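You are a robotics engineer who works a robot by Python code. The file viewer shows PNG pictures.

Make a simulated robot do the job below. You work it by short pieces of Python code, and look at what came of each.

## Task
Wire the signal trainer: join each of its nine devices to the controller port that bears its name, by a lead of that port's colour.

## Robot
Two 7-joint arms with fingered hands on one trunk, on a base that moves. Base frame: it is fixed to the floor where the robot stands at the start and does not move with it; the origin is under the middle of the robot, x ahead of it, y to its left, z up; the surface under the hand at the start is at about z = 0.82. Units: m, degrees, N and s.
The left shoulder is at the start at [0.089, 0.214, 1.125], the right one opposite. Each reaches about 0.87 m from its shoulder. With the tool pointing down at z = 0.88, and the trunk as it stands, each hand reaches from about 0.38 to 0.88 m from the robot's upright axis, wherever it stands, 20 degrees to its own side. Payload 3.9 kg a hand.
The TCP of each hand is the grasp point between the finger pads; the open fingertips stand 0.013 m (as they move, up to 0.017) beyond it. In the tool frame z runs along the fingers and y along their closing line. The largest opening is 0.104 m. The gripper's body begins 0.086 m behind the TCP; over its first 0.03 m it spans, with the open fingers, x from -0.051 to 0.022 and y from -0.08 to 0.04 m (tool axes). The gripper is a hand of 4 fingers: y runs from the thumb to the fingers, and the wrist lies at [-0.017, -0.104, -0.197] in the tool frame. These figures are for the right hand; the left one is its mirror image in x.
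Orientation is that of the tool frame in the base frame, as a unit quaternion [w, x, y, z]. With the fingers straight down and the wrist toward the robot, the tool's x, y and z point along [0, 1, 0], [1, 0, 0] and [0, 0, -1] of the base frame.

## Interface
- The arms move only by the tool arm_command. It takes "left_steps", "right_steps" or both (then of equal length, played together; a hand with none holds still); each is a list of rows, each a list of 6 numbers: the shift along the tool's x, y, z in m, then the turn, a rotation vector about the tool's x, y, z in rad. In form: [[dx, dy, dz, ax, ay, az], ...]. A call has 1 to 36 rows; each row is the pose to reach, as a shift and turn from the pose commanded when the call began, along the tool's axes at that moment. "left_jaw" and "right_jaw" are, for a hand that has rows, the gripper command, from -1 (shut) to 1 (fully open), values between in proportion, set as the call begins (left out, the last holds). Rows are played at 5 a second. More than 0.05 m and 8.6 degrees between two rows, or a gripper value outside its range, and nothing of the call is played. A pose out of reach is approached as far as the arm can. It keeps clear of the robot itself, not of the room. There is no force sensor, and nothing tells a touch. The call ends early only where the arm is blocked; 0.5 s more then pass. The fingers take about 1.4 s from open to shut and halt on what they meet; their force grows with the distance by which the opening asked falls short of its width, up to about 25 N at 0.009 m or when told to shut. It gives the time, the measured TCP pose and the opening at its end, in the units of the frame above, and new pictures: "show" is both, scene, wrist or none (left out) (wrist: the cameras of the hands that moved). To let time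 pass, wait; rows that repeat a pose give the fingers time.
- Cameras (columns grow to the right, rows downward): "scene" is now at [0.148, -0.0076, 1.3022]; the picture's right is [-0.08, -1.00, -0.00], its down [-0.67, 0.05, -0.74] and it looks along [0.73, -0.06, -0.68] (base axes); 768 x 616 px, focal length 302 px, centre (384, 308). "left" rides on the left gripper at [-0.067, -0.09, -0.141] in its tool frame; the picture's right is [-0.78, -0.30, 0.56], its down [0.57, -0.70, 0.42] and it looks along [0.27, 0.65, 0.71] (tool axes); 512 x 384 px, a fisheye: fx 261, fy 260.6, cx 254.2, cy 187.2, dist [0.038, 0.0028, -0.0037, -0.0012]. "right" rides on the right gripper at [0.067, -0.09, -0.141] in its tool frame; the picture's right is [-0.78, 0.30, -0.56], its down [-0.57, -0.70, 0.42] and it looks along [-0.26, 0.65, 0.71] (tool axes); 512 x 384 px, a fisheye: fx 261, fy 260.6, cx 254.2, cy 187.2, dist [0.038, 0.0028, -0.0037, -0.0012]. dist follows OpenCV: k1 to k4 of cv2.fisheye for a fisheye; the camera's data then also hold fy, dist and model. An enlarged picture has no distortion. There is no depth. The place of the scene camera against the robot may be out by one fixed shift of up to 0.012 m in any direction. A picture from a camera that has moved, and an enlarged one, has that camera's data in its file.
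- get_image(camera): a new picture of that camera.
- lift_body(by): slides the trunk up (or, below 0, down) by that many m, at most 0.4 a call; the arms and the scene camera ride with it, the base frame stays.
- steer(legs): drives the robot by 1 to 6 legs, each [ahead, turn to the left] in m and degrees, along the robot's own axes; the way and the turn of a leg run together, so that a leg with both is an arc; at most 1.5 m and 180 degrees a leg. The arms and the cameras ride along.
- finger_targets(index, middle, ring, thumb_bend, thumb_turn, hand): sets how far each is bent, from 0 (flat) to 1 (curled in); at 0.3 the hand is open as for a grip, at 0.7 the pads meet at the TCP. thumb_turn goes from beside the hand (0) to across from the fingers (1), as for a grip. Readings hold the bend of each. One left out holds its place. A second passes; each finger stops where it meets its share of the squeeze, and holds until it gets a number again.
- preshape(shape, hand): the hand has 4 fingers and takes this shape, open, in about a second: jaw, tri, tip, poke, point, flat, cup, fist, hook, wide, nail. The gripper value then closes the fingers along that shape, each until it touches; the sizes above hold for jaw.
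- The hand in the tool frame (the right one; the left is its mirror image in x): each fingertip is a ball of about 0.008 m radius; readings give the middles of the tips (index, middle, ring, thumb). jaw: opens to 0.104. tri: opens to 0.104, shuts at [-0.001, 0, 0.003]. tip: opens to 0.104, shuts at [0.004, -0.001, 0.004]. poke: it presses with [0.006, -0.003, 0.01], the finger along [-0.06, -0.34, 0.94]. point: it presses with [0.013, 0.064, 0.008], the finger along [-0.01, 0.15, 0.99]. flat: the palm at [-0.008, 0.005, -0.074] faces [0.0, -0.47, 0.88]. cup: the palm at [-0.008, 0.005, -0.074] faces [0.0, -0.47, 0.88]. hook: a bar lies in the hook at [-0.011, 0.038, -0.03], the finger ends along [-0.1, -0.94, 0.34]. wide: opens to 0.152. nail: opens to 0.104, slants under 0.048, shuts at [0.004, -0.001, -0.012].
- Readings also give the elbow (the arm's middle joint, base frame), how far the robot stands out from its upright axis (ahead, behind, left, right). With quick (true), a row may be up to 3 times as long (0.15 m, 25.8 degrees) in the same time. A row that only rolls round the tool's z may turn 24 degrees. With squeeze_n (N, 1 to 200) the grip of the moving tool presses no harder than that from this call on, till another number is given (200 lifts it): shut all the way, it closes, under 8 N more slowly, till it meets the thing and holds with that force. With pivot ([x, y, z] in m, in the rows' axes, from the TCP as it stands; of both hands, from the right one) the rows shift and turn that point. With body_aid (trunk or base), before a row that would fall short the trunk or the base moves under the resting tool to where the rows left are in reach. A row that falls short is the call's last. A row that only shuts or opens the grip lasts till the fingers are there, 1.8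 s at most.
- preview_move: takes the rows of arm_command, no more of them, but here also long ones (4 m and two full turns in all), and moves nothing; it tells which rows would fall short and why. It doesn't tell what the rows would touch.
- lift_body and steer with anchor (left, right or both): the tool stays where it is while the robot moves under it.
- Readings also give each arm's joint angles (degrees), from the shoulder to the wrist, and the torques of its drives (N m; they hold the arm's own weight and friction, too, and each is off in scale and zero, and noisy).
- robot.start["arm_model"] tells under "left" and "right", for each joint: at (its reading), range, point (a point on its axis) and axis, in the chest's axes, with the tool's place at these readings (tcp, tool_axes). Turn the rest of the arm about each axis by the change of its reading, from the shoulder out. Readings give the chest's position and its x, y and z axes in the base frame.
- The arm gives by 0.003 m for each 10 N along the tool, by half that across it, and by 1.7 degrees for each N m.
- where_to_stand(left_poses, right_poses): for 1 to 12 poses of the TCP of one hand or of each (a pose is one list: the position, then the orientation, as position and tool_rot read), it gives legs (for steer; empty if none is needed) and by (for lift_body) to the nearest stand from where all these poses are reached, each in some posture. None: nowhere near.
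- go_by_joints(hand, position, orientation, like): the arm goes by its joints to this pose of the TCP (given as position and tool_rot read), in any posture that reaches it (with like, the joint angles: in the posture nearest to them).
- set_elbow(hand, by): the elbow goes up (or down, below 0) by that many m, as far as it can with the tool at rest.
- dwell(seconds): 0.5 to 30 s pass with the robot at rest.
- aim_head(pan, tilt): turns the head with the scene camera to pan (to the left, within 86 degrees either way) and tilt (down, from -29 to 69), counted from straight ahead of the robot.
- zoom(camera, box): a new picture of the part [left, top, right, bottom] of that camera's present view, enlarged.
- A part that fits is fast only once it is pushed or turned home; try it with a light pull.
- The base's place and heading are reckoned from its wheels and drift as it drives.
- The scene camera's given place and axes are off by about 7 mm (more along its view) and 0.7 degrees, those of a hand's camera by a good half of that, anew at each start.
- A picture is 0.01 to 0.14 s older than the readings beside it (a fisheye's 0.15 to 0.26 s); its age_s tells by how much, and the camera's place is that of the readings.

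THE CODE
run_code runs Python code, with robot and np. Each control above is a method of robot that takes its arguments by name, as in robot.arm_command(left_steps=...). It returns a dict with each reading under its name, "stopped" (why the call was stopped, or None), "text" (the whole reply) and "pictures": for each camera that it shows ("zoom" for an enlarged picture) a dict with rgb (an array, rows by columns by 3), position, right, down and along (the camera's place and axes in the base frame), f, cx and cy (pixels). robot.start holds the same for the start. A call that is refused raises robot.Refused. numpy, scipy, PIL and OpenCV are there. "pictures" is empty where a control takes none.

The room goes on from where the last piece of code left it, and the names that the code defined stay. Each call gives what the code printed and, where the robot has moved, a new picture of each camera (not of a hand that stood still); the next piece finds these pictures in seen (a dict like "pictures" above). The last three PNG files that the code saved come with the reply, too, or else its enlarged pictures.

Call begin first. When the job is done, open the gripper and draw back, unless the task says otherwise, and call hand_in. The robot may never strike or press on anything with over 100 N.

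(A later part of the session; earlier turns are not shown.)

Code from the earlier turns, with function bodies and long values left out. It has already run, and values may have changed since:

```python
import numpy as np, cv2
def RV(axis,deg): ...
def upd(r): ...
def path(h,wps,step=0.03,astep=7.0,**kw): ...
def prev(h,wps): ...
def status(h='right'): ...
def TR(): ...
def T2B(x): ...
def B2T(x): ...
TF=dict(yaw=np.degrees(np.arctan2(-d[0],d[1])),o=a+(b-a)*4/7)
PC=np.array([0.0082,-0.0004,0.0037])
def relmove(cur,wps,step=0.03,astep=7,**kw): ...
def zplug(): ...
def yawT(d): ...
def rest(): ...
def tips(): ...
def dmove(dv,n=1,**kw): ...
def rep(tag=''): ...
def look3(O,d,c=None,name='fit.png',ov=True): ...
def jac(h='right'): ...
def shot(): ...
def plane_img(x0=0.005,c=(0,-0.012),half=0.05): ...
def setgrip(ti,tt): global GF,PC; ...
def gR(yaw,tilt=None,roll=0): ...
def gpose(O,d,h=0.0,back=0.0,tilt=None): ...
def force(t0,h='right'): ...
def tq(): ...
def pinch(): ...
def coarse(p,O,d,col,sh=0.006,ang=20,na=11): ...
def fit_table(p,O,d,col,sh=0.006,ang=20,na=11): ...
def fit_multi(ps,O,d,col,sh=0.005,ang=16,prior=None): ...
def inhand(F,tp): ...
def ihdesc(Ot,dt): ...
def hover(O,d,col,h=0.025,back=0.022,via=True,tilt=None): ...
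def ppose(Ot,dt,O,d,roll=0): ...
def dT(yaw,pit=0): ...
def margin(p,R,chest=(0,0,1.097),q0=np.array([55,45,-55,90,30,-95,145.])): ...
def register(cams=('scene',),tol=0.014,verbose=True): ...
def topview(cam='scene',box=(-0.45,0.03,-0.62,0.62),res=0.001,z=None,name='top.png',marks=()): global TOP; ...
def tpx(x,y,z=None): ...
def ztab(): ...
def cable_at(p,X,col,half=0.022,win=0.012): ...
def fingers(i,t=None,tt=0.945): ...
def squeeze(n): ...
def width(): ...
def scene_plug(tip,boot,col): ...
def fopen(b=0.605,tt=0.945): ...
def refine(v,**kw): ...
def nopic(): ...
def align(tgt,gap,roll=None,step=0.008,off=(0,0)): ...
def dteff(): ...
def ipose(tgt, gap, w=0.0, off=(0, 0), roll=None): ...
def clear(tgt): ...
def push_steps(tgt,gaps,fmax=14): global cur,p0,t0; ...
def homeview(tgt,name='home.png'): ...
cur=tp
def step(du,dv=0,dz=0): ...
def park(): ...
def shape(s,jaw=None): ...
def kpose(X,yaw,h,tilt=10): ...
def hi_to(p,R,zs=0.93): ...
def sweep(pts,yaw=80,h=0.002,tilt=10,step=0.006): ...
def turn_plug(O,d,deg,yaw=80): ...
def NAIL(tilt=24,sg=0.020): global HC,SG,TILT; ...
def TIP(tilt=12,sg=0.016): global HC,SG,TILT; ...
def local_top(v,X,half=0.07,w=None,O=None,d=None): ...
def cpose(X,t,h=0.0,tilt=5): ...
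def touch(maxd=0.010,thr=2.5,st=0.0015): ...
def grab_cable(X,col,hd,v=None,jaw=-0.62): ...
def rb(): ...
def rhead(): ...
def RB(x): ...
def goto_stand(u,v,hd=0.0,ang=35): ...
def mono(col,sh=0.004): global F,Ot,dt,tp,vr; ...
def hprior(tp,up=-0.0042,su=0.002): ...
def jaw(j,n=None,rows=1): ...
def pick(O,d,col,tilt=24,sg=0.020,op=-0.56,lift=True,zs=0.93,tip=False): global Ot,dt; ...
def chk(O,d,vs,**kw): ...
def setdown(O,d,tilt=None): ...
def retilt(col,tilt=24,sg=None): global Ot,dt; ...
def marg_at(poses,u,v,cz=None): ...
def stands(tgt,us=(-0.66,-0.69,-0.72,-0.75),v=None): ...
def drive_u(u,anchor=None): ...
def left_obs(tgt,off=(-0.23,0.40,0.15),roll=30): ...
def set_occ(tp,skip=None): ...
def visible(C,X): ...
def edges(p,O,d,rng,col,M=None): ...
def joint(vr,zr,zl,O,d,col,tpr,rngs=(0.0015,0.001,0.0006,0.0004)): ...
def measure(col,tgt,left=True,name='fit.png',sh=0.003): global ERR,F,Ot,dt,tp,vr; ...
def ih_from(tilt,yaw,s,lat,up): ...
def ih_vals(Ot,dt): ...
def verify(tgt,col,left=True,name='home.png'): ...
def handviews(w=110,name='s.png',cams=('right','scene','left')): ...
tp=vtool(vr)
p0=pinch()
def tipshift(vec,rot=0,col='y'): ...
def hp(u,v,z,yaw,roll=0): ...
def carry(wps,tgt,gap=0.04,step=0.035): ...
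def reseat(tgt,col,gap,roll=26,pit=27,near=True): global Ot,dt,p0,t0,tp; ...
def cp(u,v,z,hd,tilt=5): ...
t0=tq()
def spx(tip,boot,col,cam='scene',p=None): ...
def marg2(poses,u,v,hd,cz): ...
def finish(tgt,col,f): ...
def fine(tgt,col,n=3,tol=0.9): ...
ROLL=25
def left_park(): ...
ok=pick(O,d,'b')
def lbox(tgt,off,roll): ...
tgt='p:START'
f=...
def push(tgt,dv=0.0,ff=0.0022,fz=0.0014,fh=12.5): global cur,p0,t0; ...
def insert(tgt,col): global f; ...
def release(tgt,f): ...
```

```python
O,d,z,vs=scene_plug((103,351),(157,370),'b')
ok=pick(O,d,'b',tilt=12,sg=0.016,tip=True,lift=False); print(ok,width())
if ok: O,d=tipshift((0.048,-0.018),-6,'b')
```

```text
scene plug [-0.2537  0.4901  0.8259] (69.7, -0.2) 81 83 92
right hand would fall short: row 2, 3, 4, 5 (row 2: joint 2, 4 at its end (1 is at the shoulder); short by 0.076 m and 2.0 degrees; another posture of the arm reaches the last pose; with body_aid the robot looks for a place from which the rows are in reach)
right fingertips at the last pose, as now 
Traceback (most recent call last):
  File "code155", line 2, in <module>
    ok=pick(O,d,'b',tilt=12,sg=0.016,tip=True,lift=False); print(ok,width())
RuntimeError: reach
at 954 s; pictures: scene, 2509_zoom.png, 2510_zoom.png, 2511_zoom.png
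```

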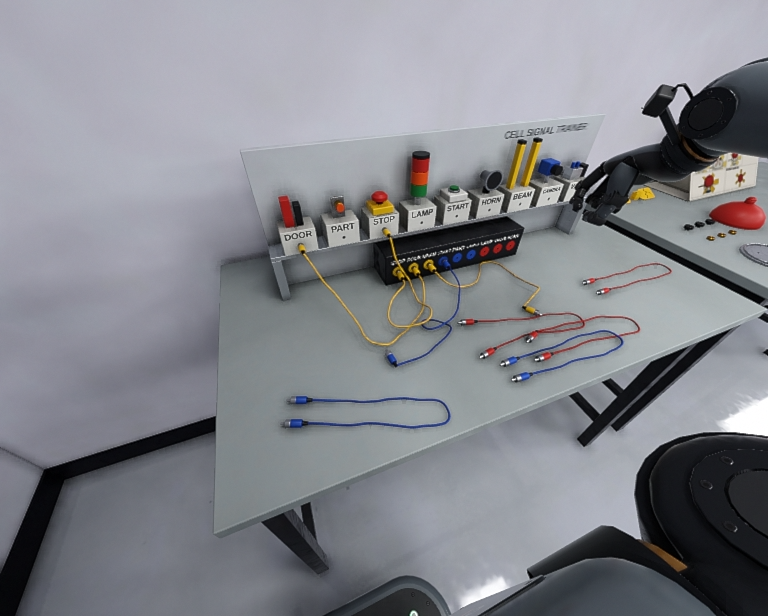

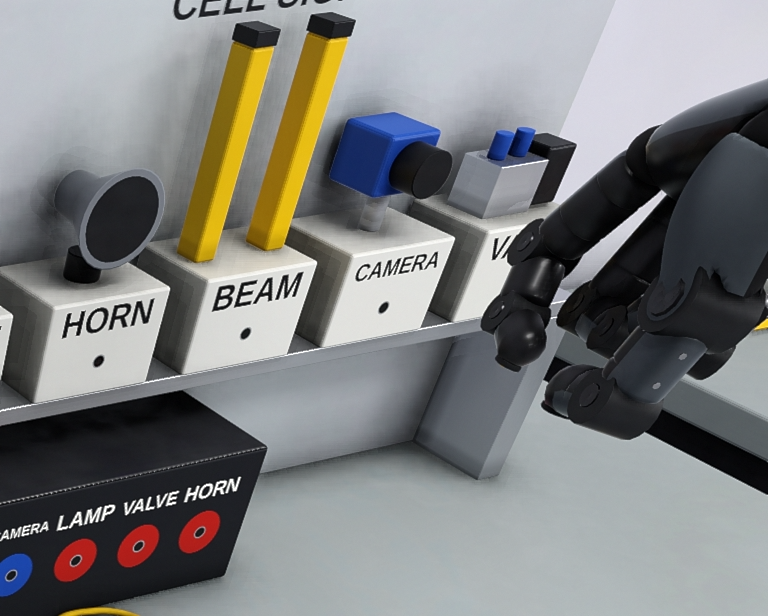

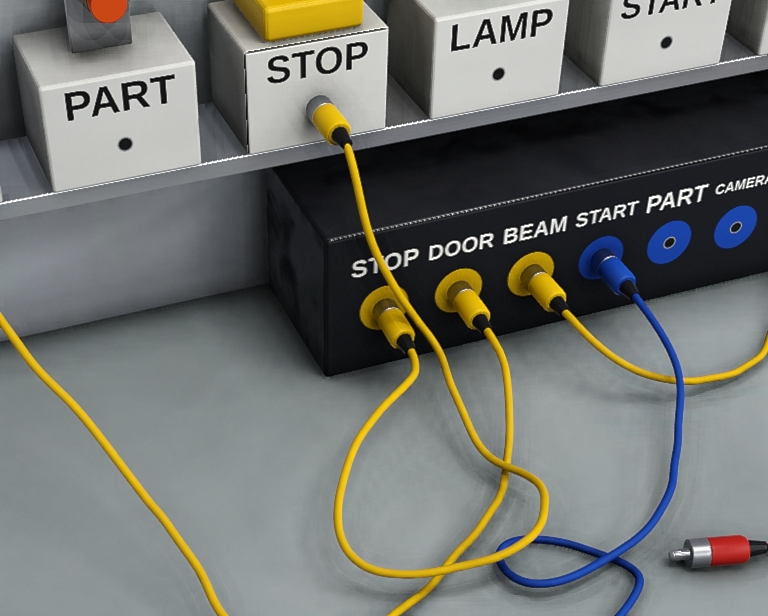

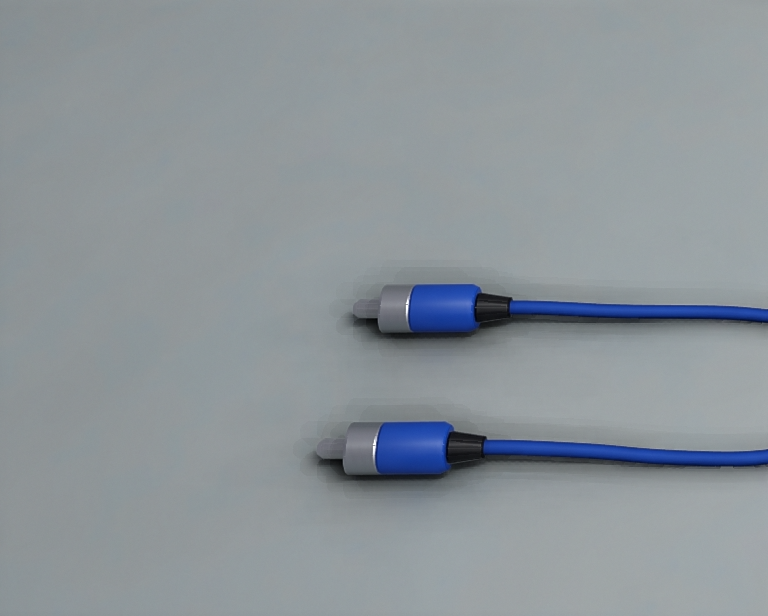

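```python
drive_u(-0.755); O,d,z,vs=scene_plug((103,351),(157,370),'b'); TIP(12,0.016)
def via(u,v,z,hd,tilt=18):
    r=path('right',[(T2B((u,v,z)),gR(TF['yaw']+hd,tilt))],step=0.04,astep=8)
    if r.get('bad'): raise RuntimeError('path')
via(-0.17,0.15,1.04,70); via(-0.19,0.42,1.0,70)
ok=pick(O,d,'b',tilt=12,sg=0.016,tip=True,lift=False); print(ok,width())
if ok: O,d=tipshift((0.048,-0.018),-6,'b')
```

```text
reg [12] [0.4 0.2 0.5] cost 0.1 robot [-0.7527  0.4744] 0.6
scene plug [-0.2538  0.4901  0.8259] (69.9, -0.2) 81 84 93
hover e [ 0.6  0.5  0.1 -0.6  1.9  1.5] 6 plug [-0.2535  0.4903  0.8262] (69.2, -0.8) 81 83 83 moved [0.4 0.2 0.3]
touch [-0.2598  0.4743  0.8303] [ 0.3 -1.1 -4.2] above axis 4.3
shut 26.7
inhand tilt 12.3 yaw -3.3 s 16.6 lat -0.5 up -4.1 60 64 [64] w 26.1 
True 26.1
w 26.1
now [-0.2044  0.4715  0.8263] (61.6, -0.7) 81 83 80
at 979 s; pictures: scene, right, left, pick.png
```

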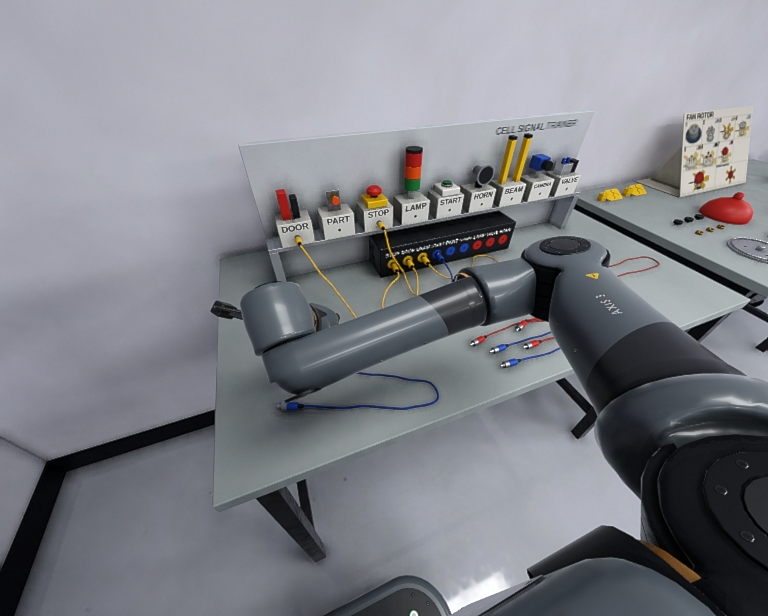

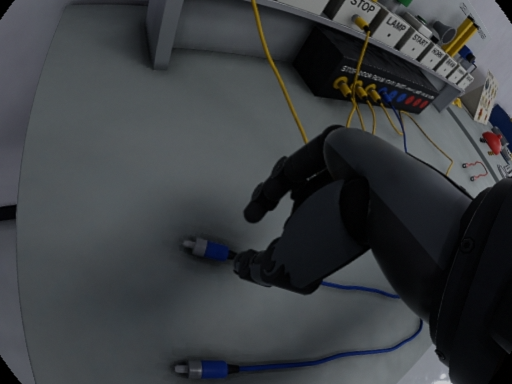

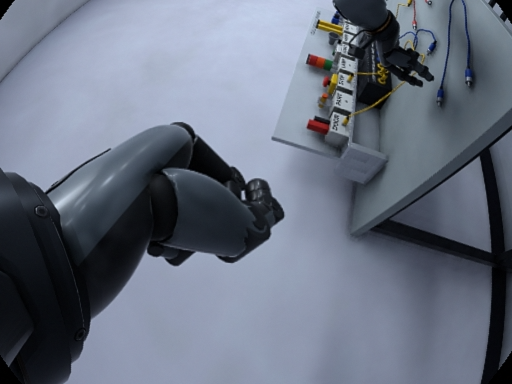

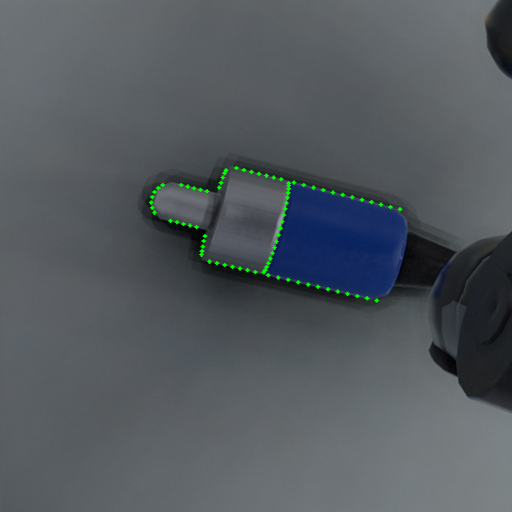

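```python
ok=pick(O,d,'b',zs=0.89); print(ok)
if ok:
    tgt='p:PART'; stands(tgt,us=(-0.72,-0.735,-0.753))
    W=[hp(-0.22,0.44,0.92,62),hp(-0.245,0.25,0.95,50,5),hp(-0.25,0.0,0.93,30,12),hp(-0.23,-0.10,0.93,15,15)]
    print(prev('right',W)[:200]); path('right',W,step=0.03); rest(); print(width())
```

```text
hover e [ 0.4 -0.3  0.2  0.4 -0.  -2.7] 6 plug [-0.2052  0.4725  0.8268] (61.3, -1.2) 79 81 81 moved [-0.5  1.1  0.6]
touch [-0.2124  0.455   0.8321] [ 2.8  1.2 -2.3] above axis 6.2
shut 25.8
inhand tilt 23.0 yaw 0.9 s 19.5 lat -2.6 up -7.1 59 63 [63] w 25.0 
True
p:PART -0.72 0.47 [(36, 83), (39, 62)]
p:PART -0.735 0.47 [(34, 78), (40, 55)]
p:PART -0.753 0.47 [(34, 72), (40, 44)]
every row is in reach
right fingertips at the last pose, as now bent (base frame): [[0.582, -0.292, 0.93], [0.55, -0.286, 0.969], [0.531, -0.28, 0.97], [0.581, -0.268, 0.938]]
25.0
at 996 s; pictures: scene, right, pick.png
```

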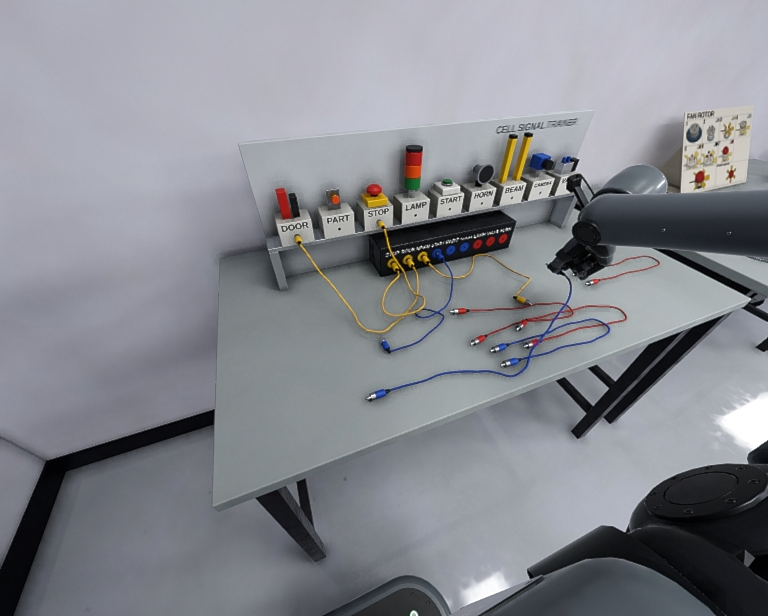

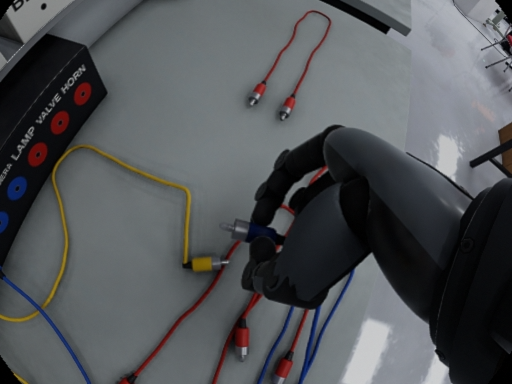

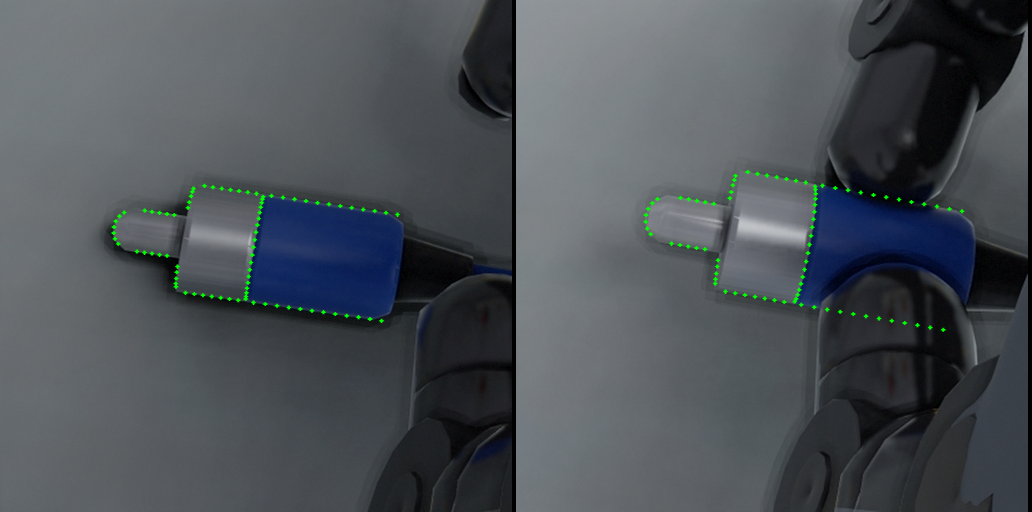

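```python
path('right',[hp(-0.20,-0.04,1.0,12,18),hp(-0.16,0.01,1.0,8,20)],step=0.025); drive_u(-0.728,anchor='right')
MINP=24; carry([hp(-0.13,0.0,0.92,3,24)],tgt)
lbox(tgt,(-0.21,0.41,0.145),48); left_obs(tgt,off=(-0.21,0.41,0.145),roll=48); rest(); measure('b',tgt); clear(tgt)
```

```text
reg [9] [0.  0.  0.2] cost 0.0 robot [-0.7295  0.4766] 0.7
w 25.4
left box [-0.174  0.264  0.957] [-0.032  0.407  1.124] tcp [-0.062  0.308  0.99 ]
tilt 17.8 yaw 4.1 s 19.1 lat -2.9 up -6.8 | R (56, 63) L (41, 43) lm 3 3 e [-0.9 -1.   0.8] k -0.3% | tip [-40.87  -3.89   1.78] dir (-5.7, 4.4)
cam at home [ 0.0018 -0.0005  1.0331] ik (array([ 59.3077,  62.015 , -57.9572,  59.7363,  71.0323, -73.4597, 122.9999]), np.float64(7.162557969944933e-06))
at 1009 s; pictures: scene, right, left, fit.png
```

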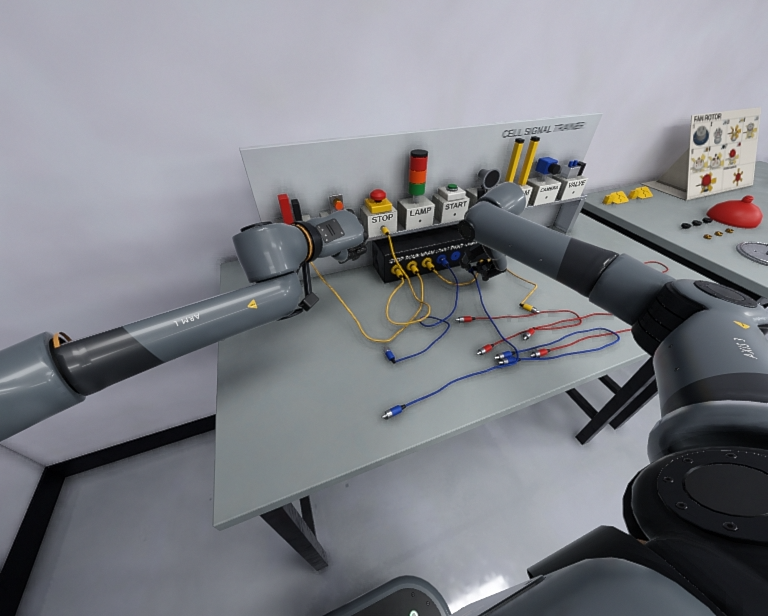

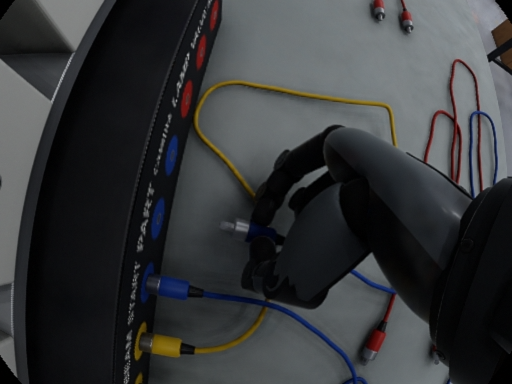

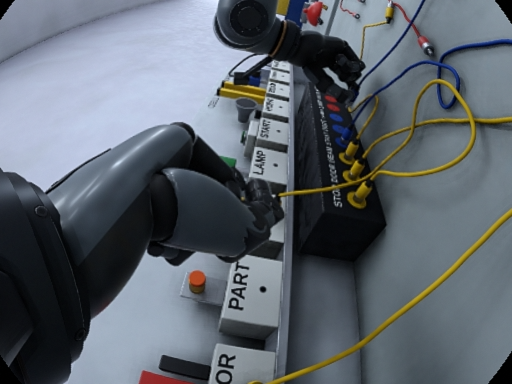

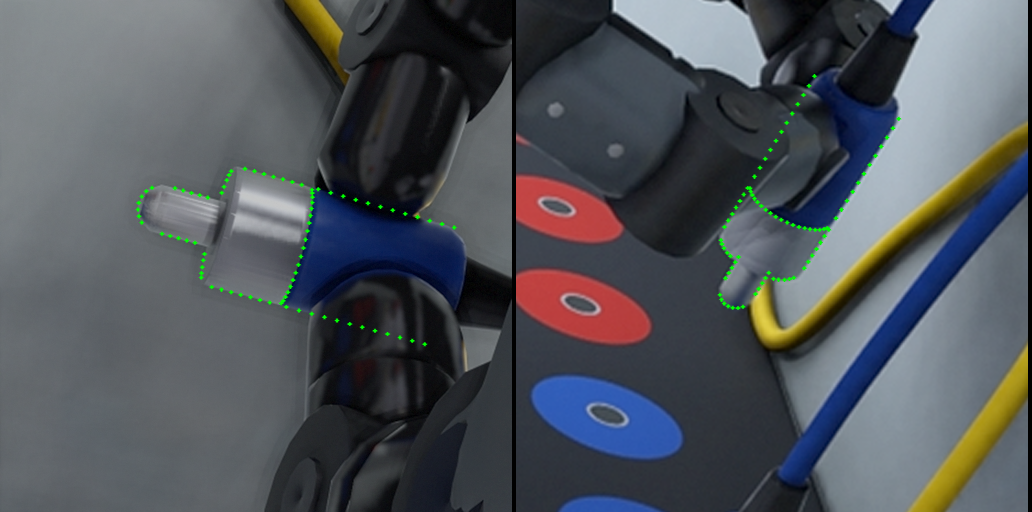

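```python
MINP=20; clear(tgt); print(fine(tgt,'b'))
```

```text
cam at home [0.0127 0.0012 1.0314] ik (array([ 65.8897,  60.5609, -67.4862,  53.9675,  77.8944, -73.8835, 118.7502]), np.float64(2.074692537687072e-06))
tilt 17.8 yaw 4.1 s 19.1 lat -2.8 up -6.8 | R (60, 61) L (44, 48) lm 0 2 e [ 0.7 -0.2 -0.2] k -0.2% | tip [-3.99  0.52 -0.3 ] dir (-1.2, 2.1)
True
at 1012 s; pictures: scene, right, fit.png
```

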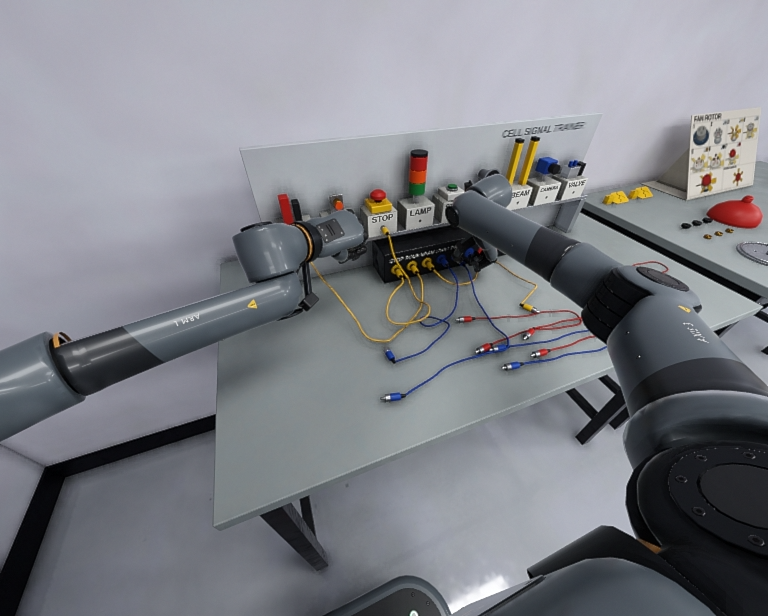

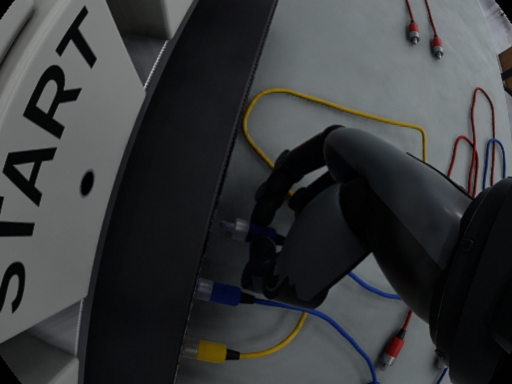

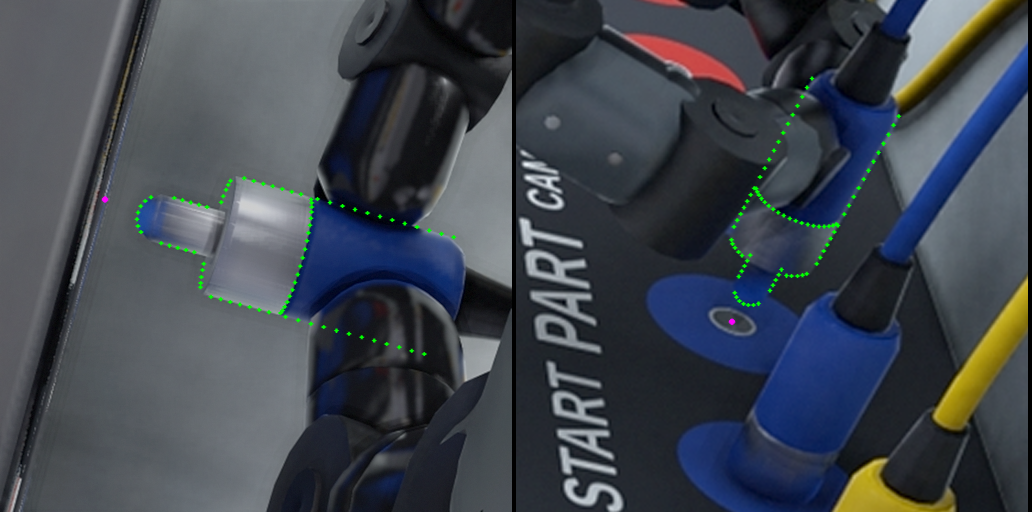

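```python
insert(tgt,'b')
```

```text
0.5:-0.9(5|1.3,0.2) -1.5:1.4(8|0.4,1.0) -3.5:2.6(7|0.5,0.6) -5.5:4.4(7|-0.4,1.5) -7.5:6.5(10|0.4,2.6) -9.5:8.4(10|-0.6,0.9) -11.5:6.0(14|0.1,1.9) -13.5:6.5(15|1.5,0.9) -15.5:9.8(15|1.3,0.7) -17.0:11.4(15|1.2,0.7) -18.3:7.9(18|-0.0,1.4) -19.6:10.6(18|-0.1,1.6) -20.9:10.9(19|-0.6,1.6) -22.0:12.8(20|-0.6,1.5)
F [12.8  1.   1.8] fb [ 1.4 -2. ]
at 1021 s; pictures: scene, right, home.png
```

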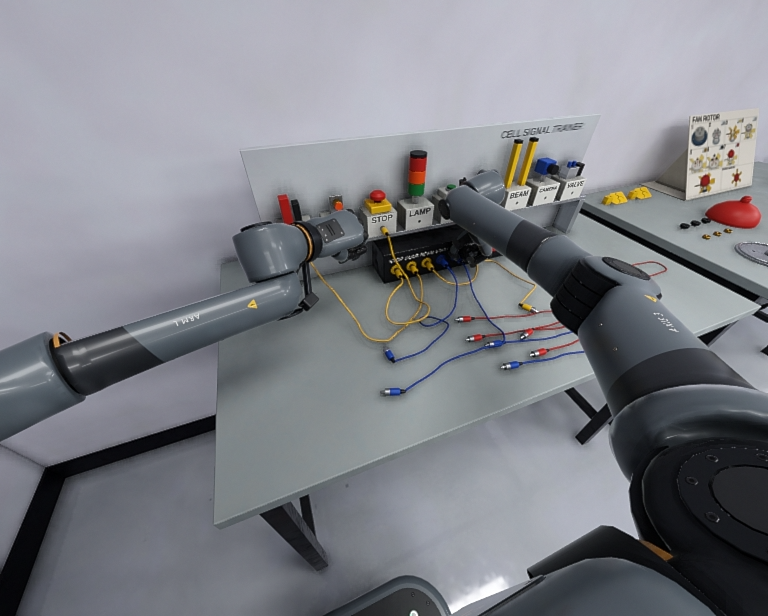

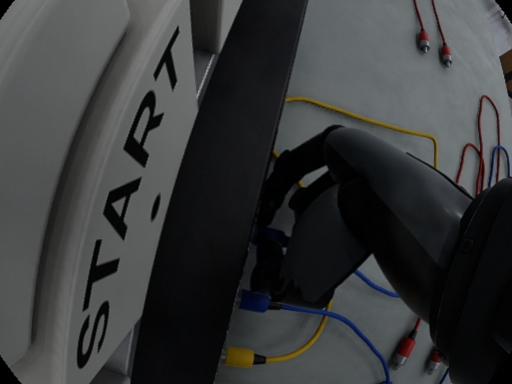

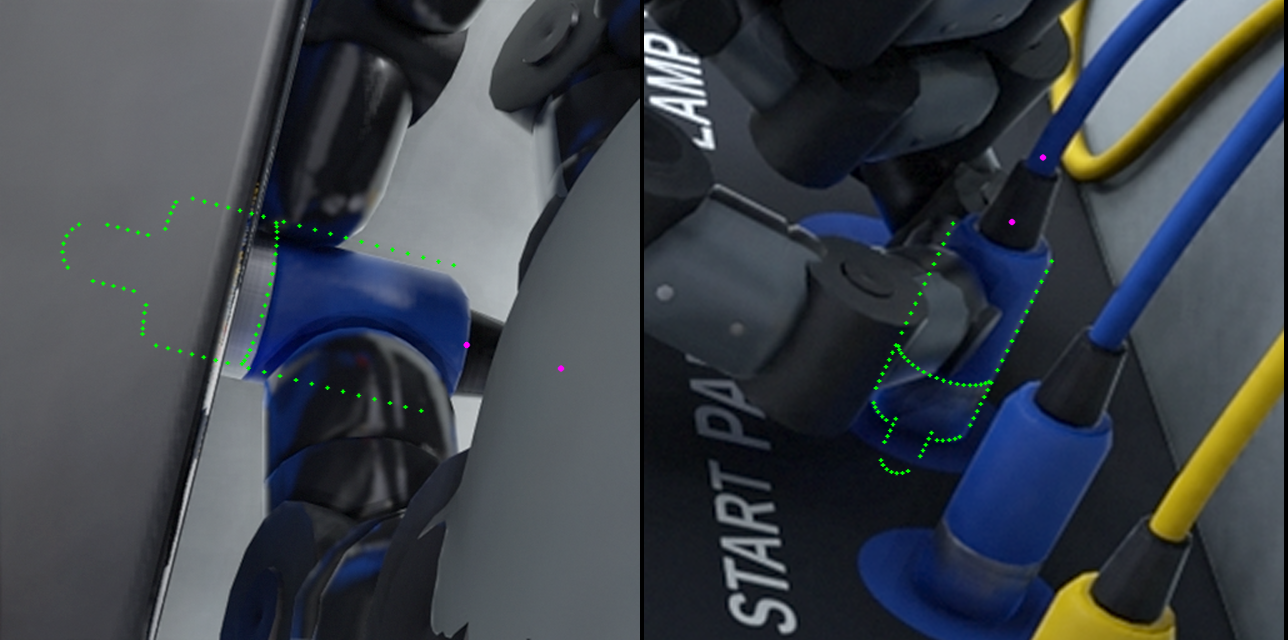

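```python
release(tgt,f); verify(tgt,'b'); dmove(-dT(0)*0.03+[0,0,0.04],3); left_park(); park(); topview(box=(-0.42,0.03,-0.42,0.58),res=0.0008)
```

```text
eased [2.3 2.3 0.2]
VERIFY p:PART [ 0.01  0.02 -0.02] (0.4, 0.4) 100 105
at 1037 s; pictures: scene, right, left, home.png, top.png
```

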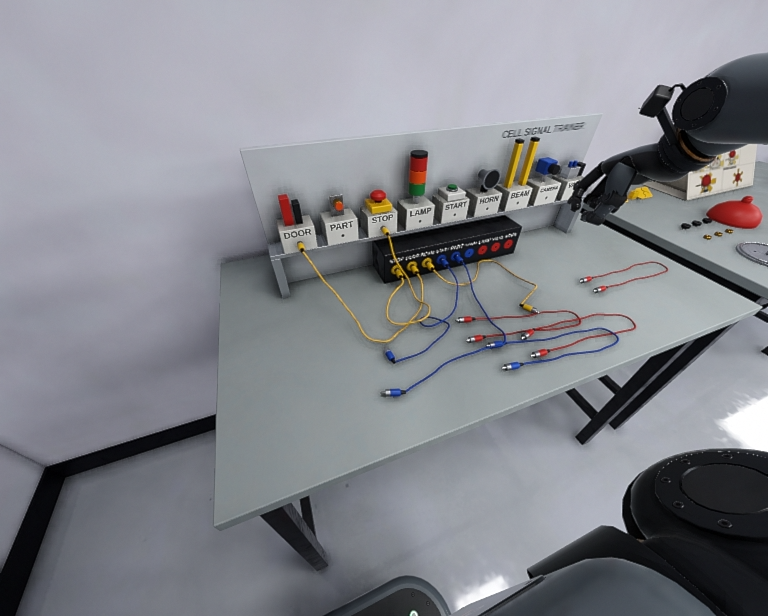

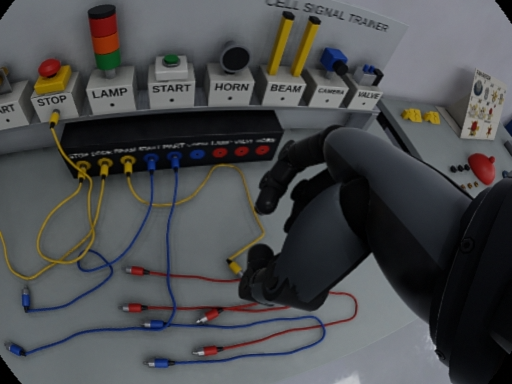

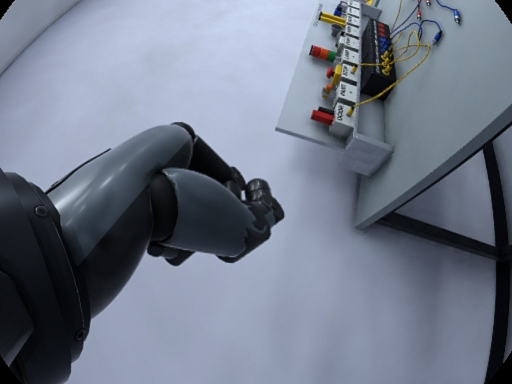

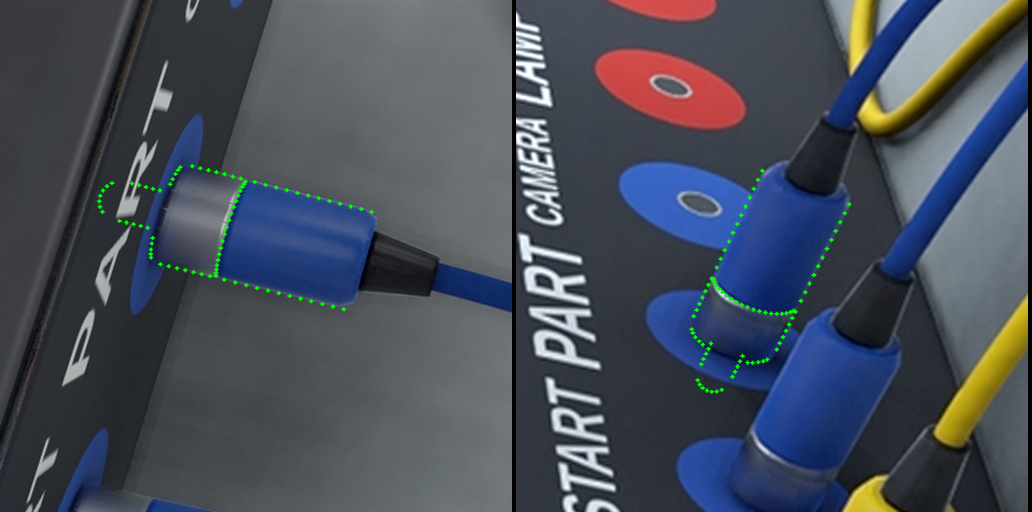

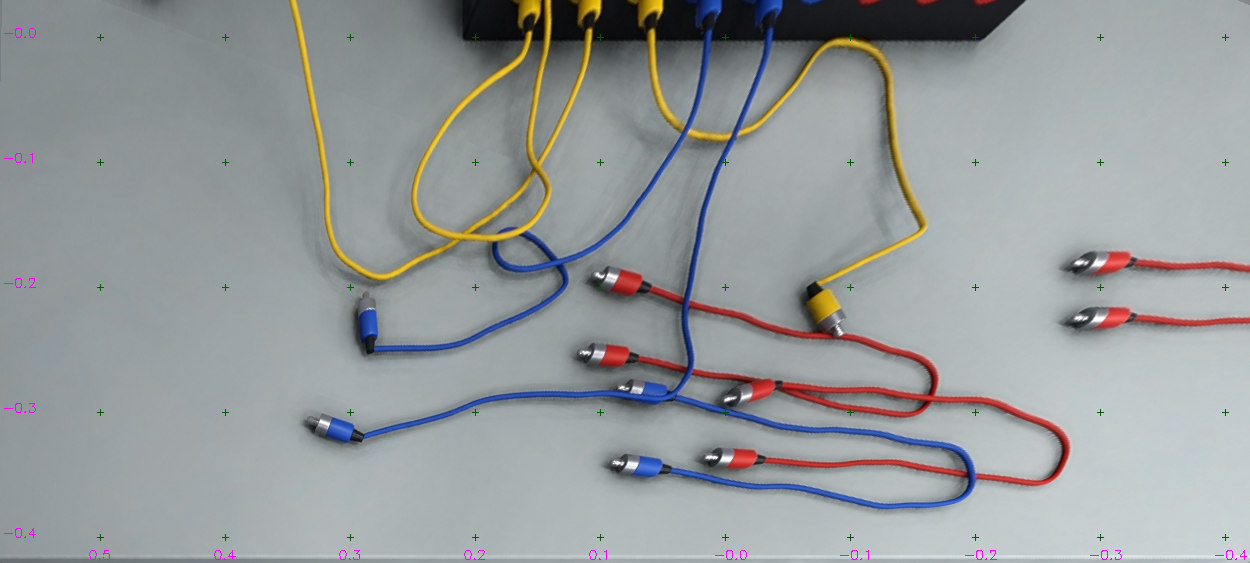

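```python
O,d,z,vs=scene_plug((306,421),(364,437),'b'); Ot_,dt_=B2T(O),yawT(d)[0]
drive_u(-0.80); O,d=T2B(Ot_),dT(dt_); NAIL(); via(-0.24,0.12,1.04,68); via(-0.26,0.27,1.0,68)
def touch(maxd=0.012,thr=2.5,st=0.0015,zmax=None):
    t0=tq()
    for i in range(int(maxd/st)):
        dmove([0,0,-st]); f=force(t0)
        if f[2]<-thr and (PC[2]>0 or f[2]<-thr-1.8 or pinch()[2]-zplug()<0.0045): break
    return f
ok=pick(O,d,'b'); print(ok)
```

```text
scene plug [-0.3095  0.3267  0.8259] (70.9, -0.5) 81 84 93
reg [11] [0.7 0.7 0.7] cost 0.1 robot [-0.7992  0.4729] 0.3
hover e [ 0.7 -0.2 -0.4  1.4  1.1 -0.6] 6 plug [-0.3082  0.3259  0.8242] (70.8, -0.1) 71 73 78 moved [ 1.1 -1.  -1.7]
touch [-0.3136  0.3086  0.8299] [-1.2  0.4 -2.6] above axis 4.0
shut 25.9
inhand tilt 25.7 yaw -7.6 s 19.6 lat -3.5 up -2.9 61 64 [62] w 24.9 
True
at 1055 s; pictures: scene, right, left, pick.png
```

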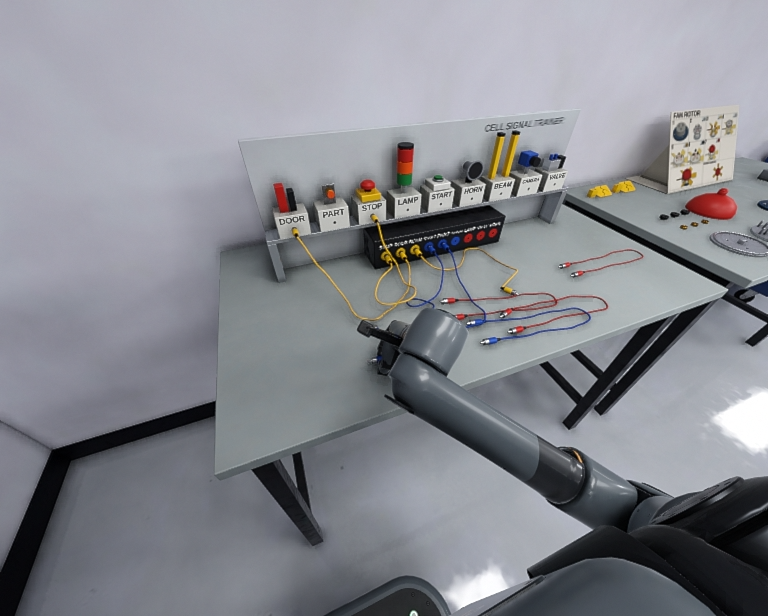

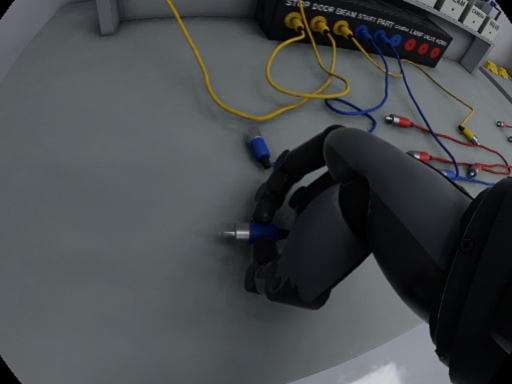

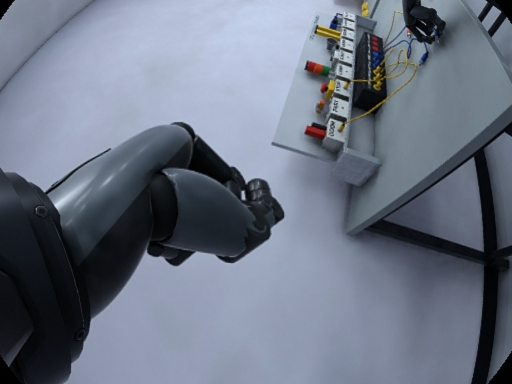

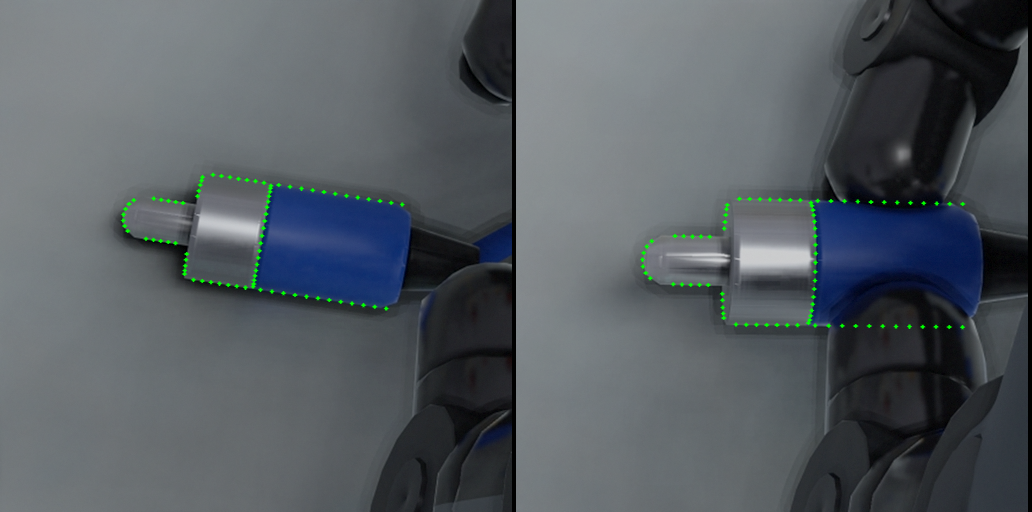

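```python
path('right',[hp(-0.30,0.27,0.93,66),hp(-0.27,0.25,1.01,58,8)],step=0.02); upd(robot.lift_body(by=0.11)); drive_u(-0.728); upd(robot.aim_head(pan=-14,tilt=44)); register()
tgt='d:PART'; ROLL=32; MINP=22
carry([hp(-0.14,0.31,1.04,25,25)],tgt)
left_obs(tgt,off=(-0.23,0.40,0.15),roll=35); rest(); measure('b',tgt); clear(tgt); status()
```

```text
reg [4] [-0.9 -0.1 -0.4] cost 0.1 robot [-0.729   0.4715] 0.5
reg [4] [ 0.5  0.4 -0.1] cost 0.0 robot [-0.7294  0.471 ] 0.5
w 23.7
tilt 22.4 yaw -4.0 s 20.2 lat -3.1 up -4.0 | R (56, 62) L (54, 54) lm 1 1 e [-0.2 -0.1  0.2] k -0.6% | tip [-40.58  -3.92   0.26] dir (-4.8, 1.1)
cam at home [0.0512 0.2766 1.1314] ik (array([ 66.432 ,  30.5038, -50.2858,  56.5111,  58.4312, -90.3028, 151.0758]), np.float64(7.706416905401617e-06))
right p [0.8991, 0.0552, 0.9549] q [-0.25, 0.873, -0.369, 0.198] w 0.0054 J [53.6, 35.4, -41.4, 79.9, 50.9, -99.3, 163.2] elbow [0.5011, 0.0052, 1.1085] chest [0.2789, 0.4136, 1.2221]
at 1070 s; pictures: scene, right, left, fit.png
```

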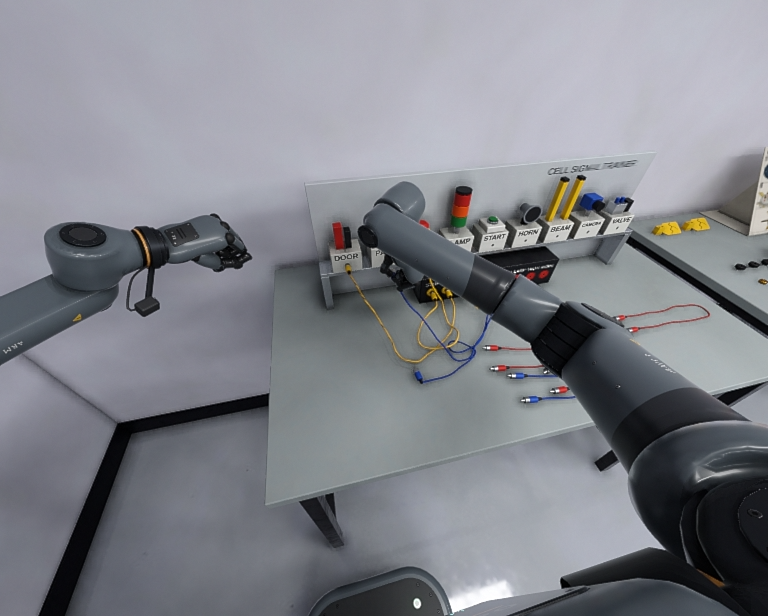

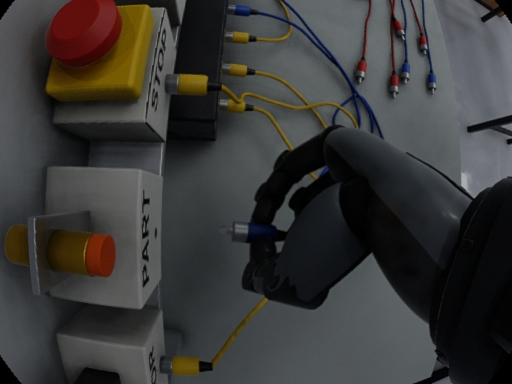

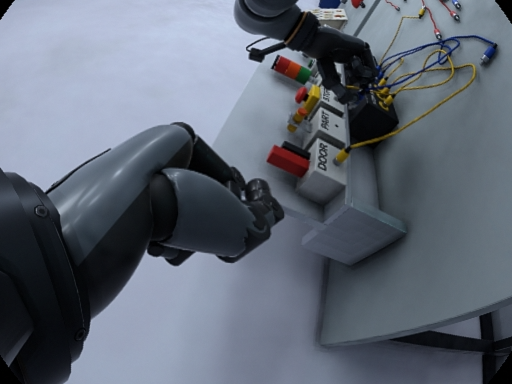

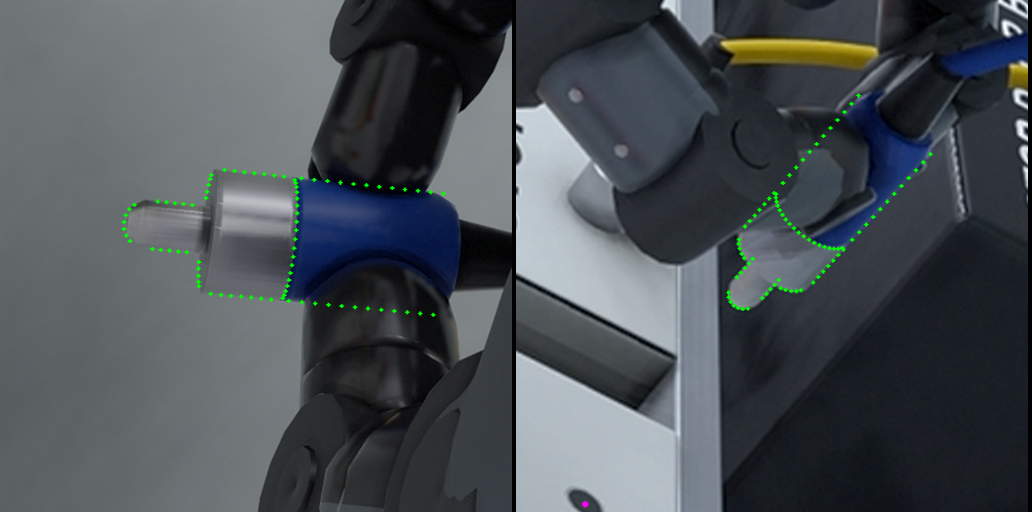

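```python
ROLL=29; print(fine(tgt,'b'))
```

```text
tilt 22.4 yaw -3.7 s 20.2 lat -3.1 up -4.0 | R (58, 59) L (41, 52) lm 0 1 e [ 0.4 -0.   0.6] k -0.2% | tip [-3.25 -0.51 -0.66] dir (-0.7, 0.1)
True
at 1072 s; pictures: scene, right, fit.png
```

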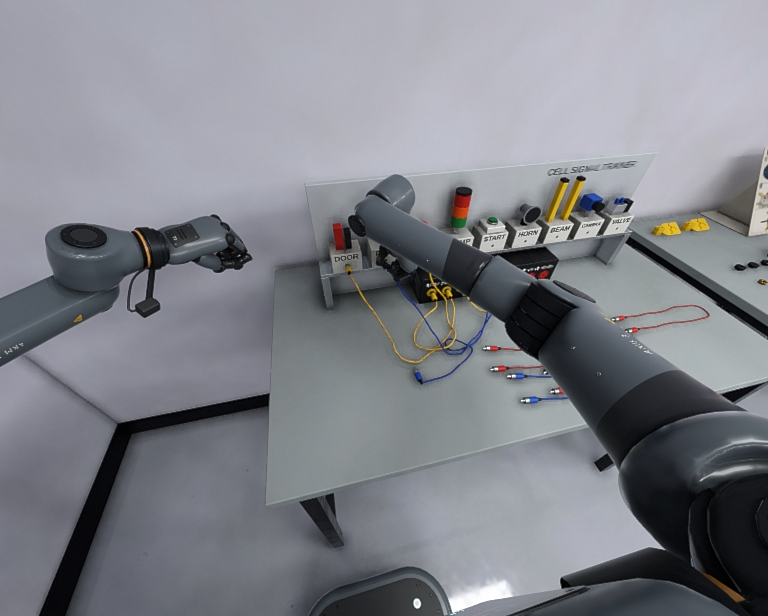

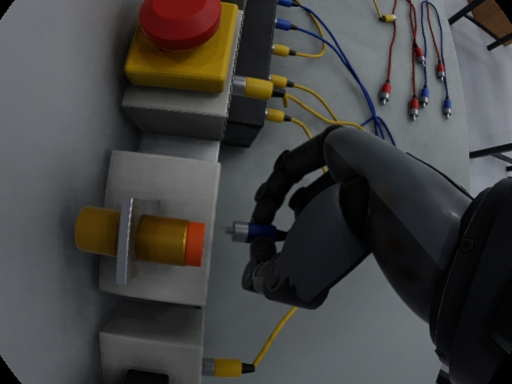

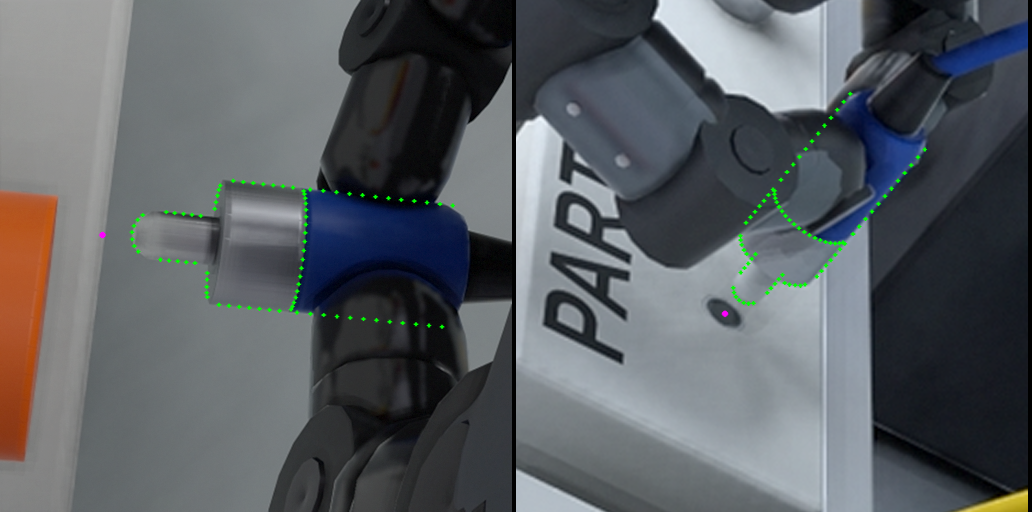

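```python
insert(tgt,'b')
```

```text
0.5:0.2(4|-0.8,1.2) -1.5:2.5(4|-0.7,1.3) -3.5:1.4(7|-0.5,1.1) -5.5:3.3(8|1.0,0.7) -7.5:3.4(9|-0.3,1.1) -9.5:5.1(10|-0.6,1.9) -11.5:7.5(11|-1.5,2.6) -13.5:6.1(14|-0.4,0.7) -15.5:8.3(16|0.1,0.9) -17.0:9.5(16|0.2,0.8) -18.3:10.7(17|0.3,0.7) -19.6:11.6(19|0.6,2.1) -20.9:12.2(19|0.7,2.0) -22.0:13.5(20|-0.6,1.0)
F [13.5  0.6  0.9] fb [-1.7 -1.8]
at 1080 s; pictures: scene, right, left, home.png
```

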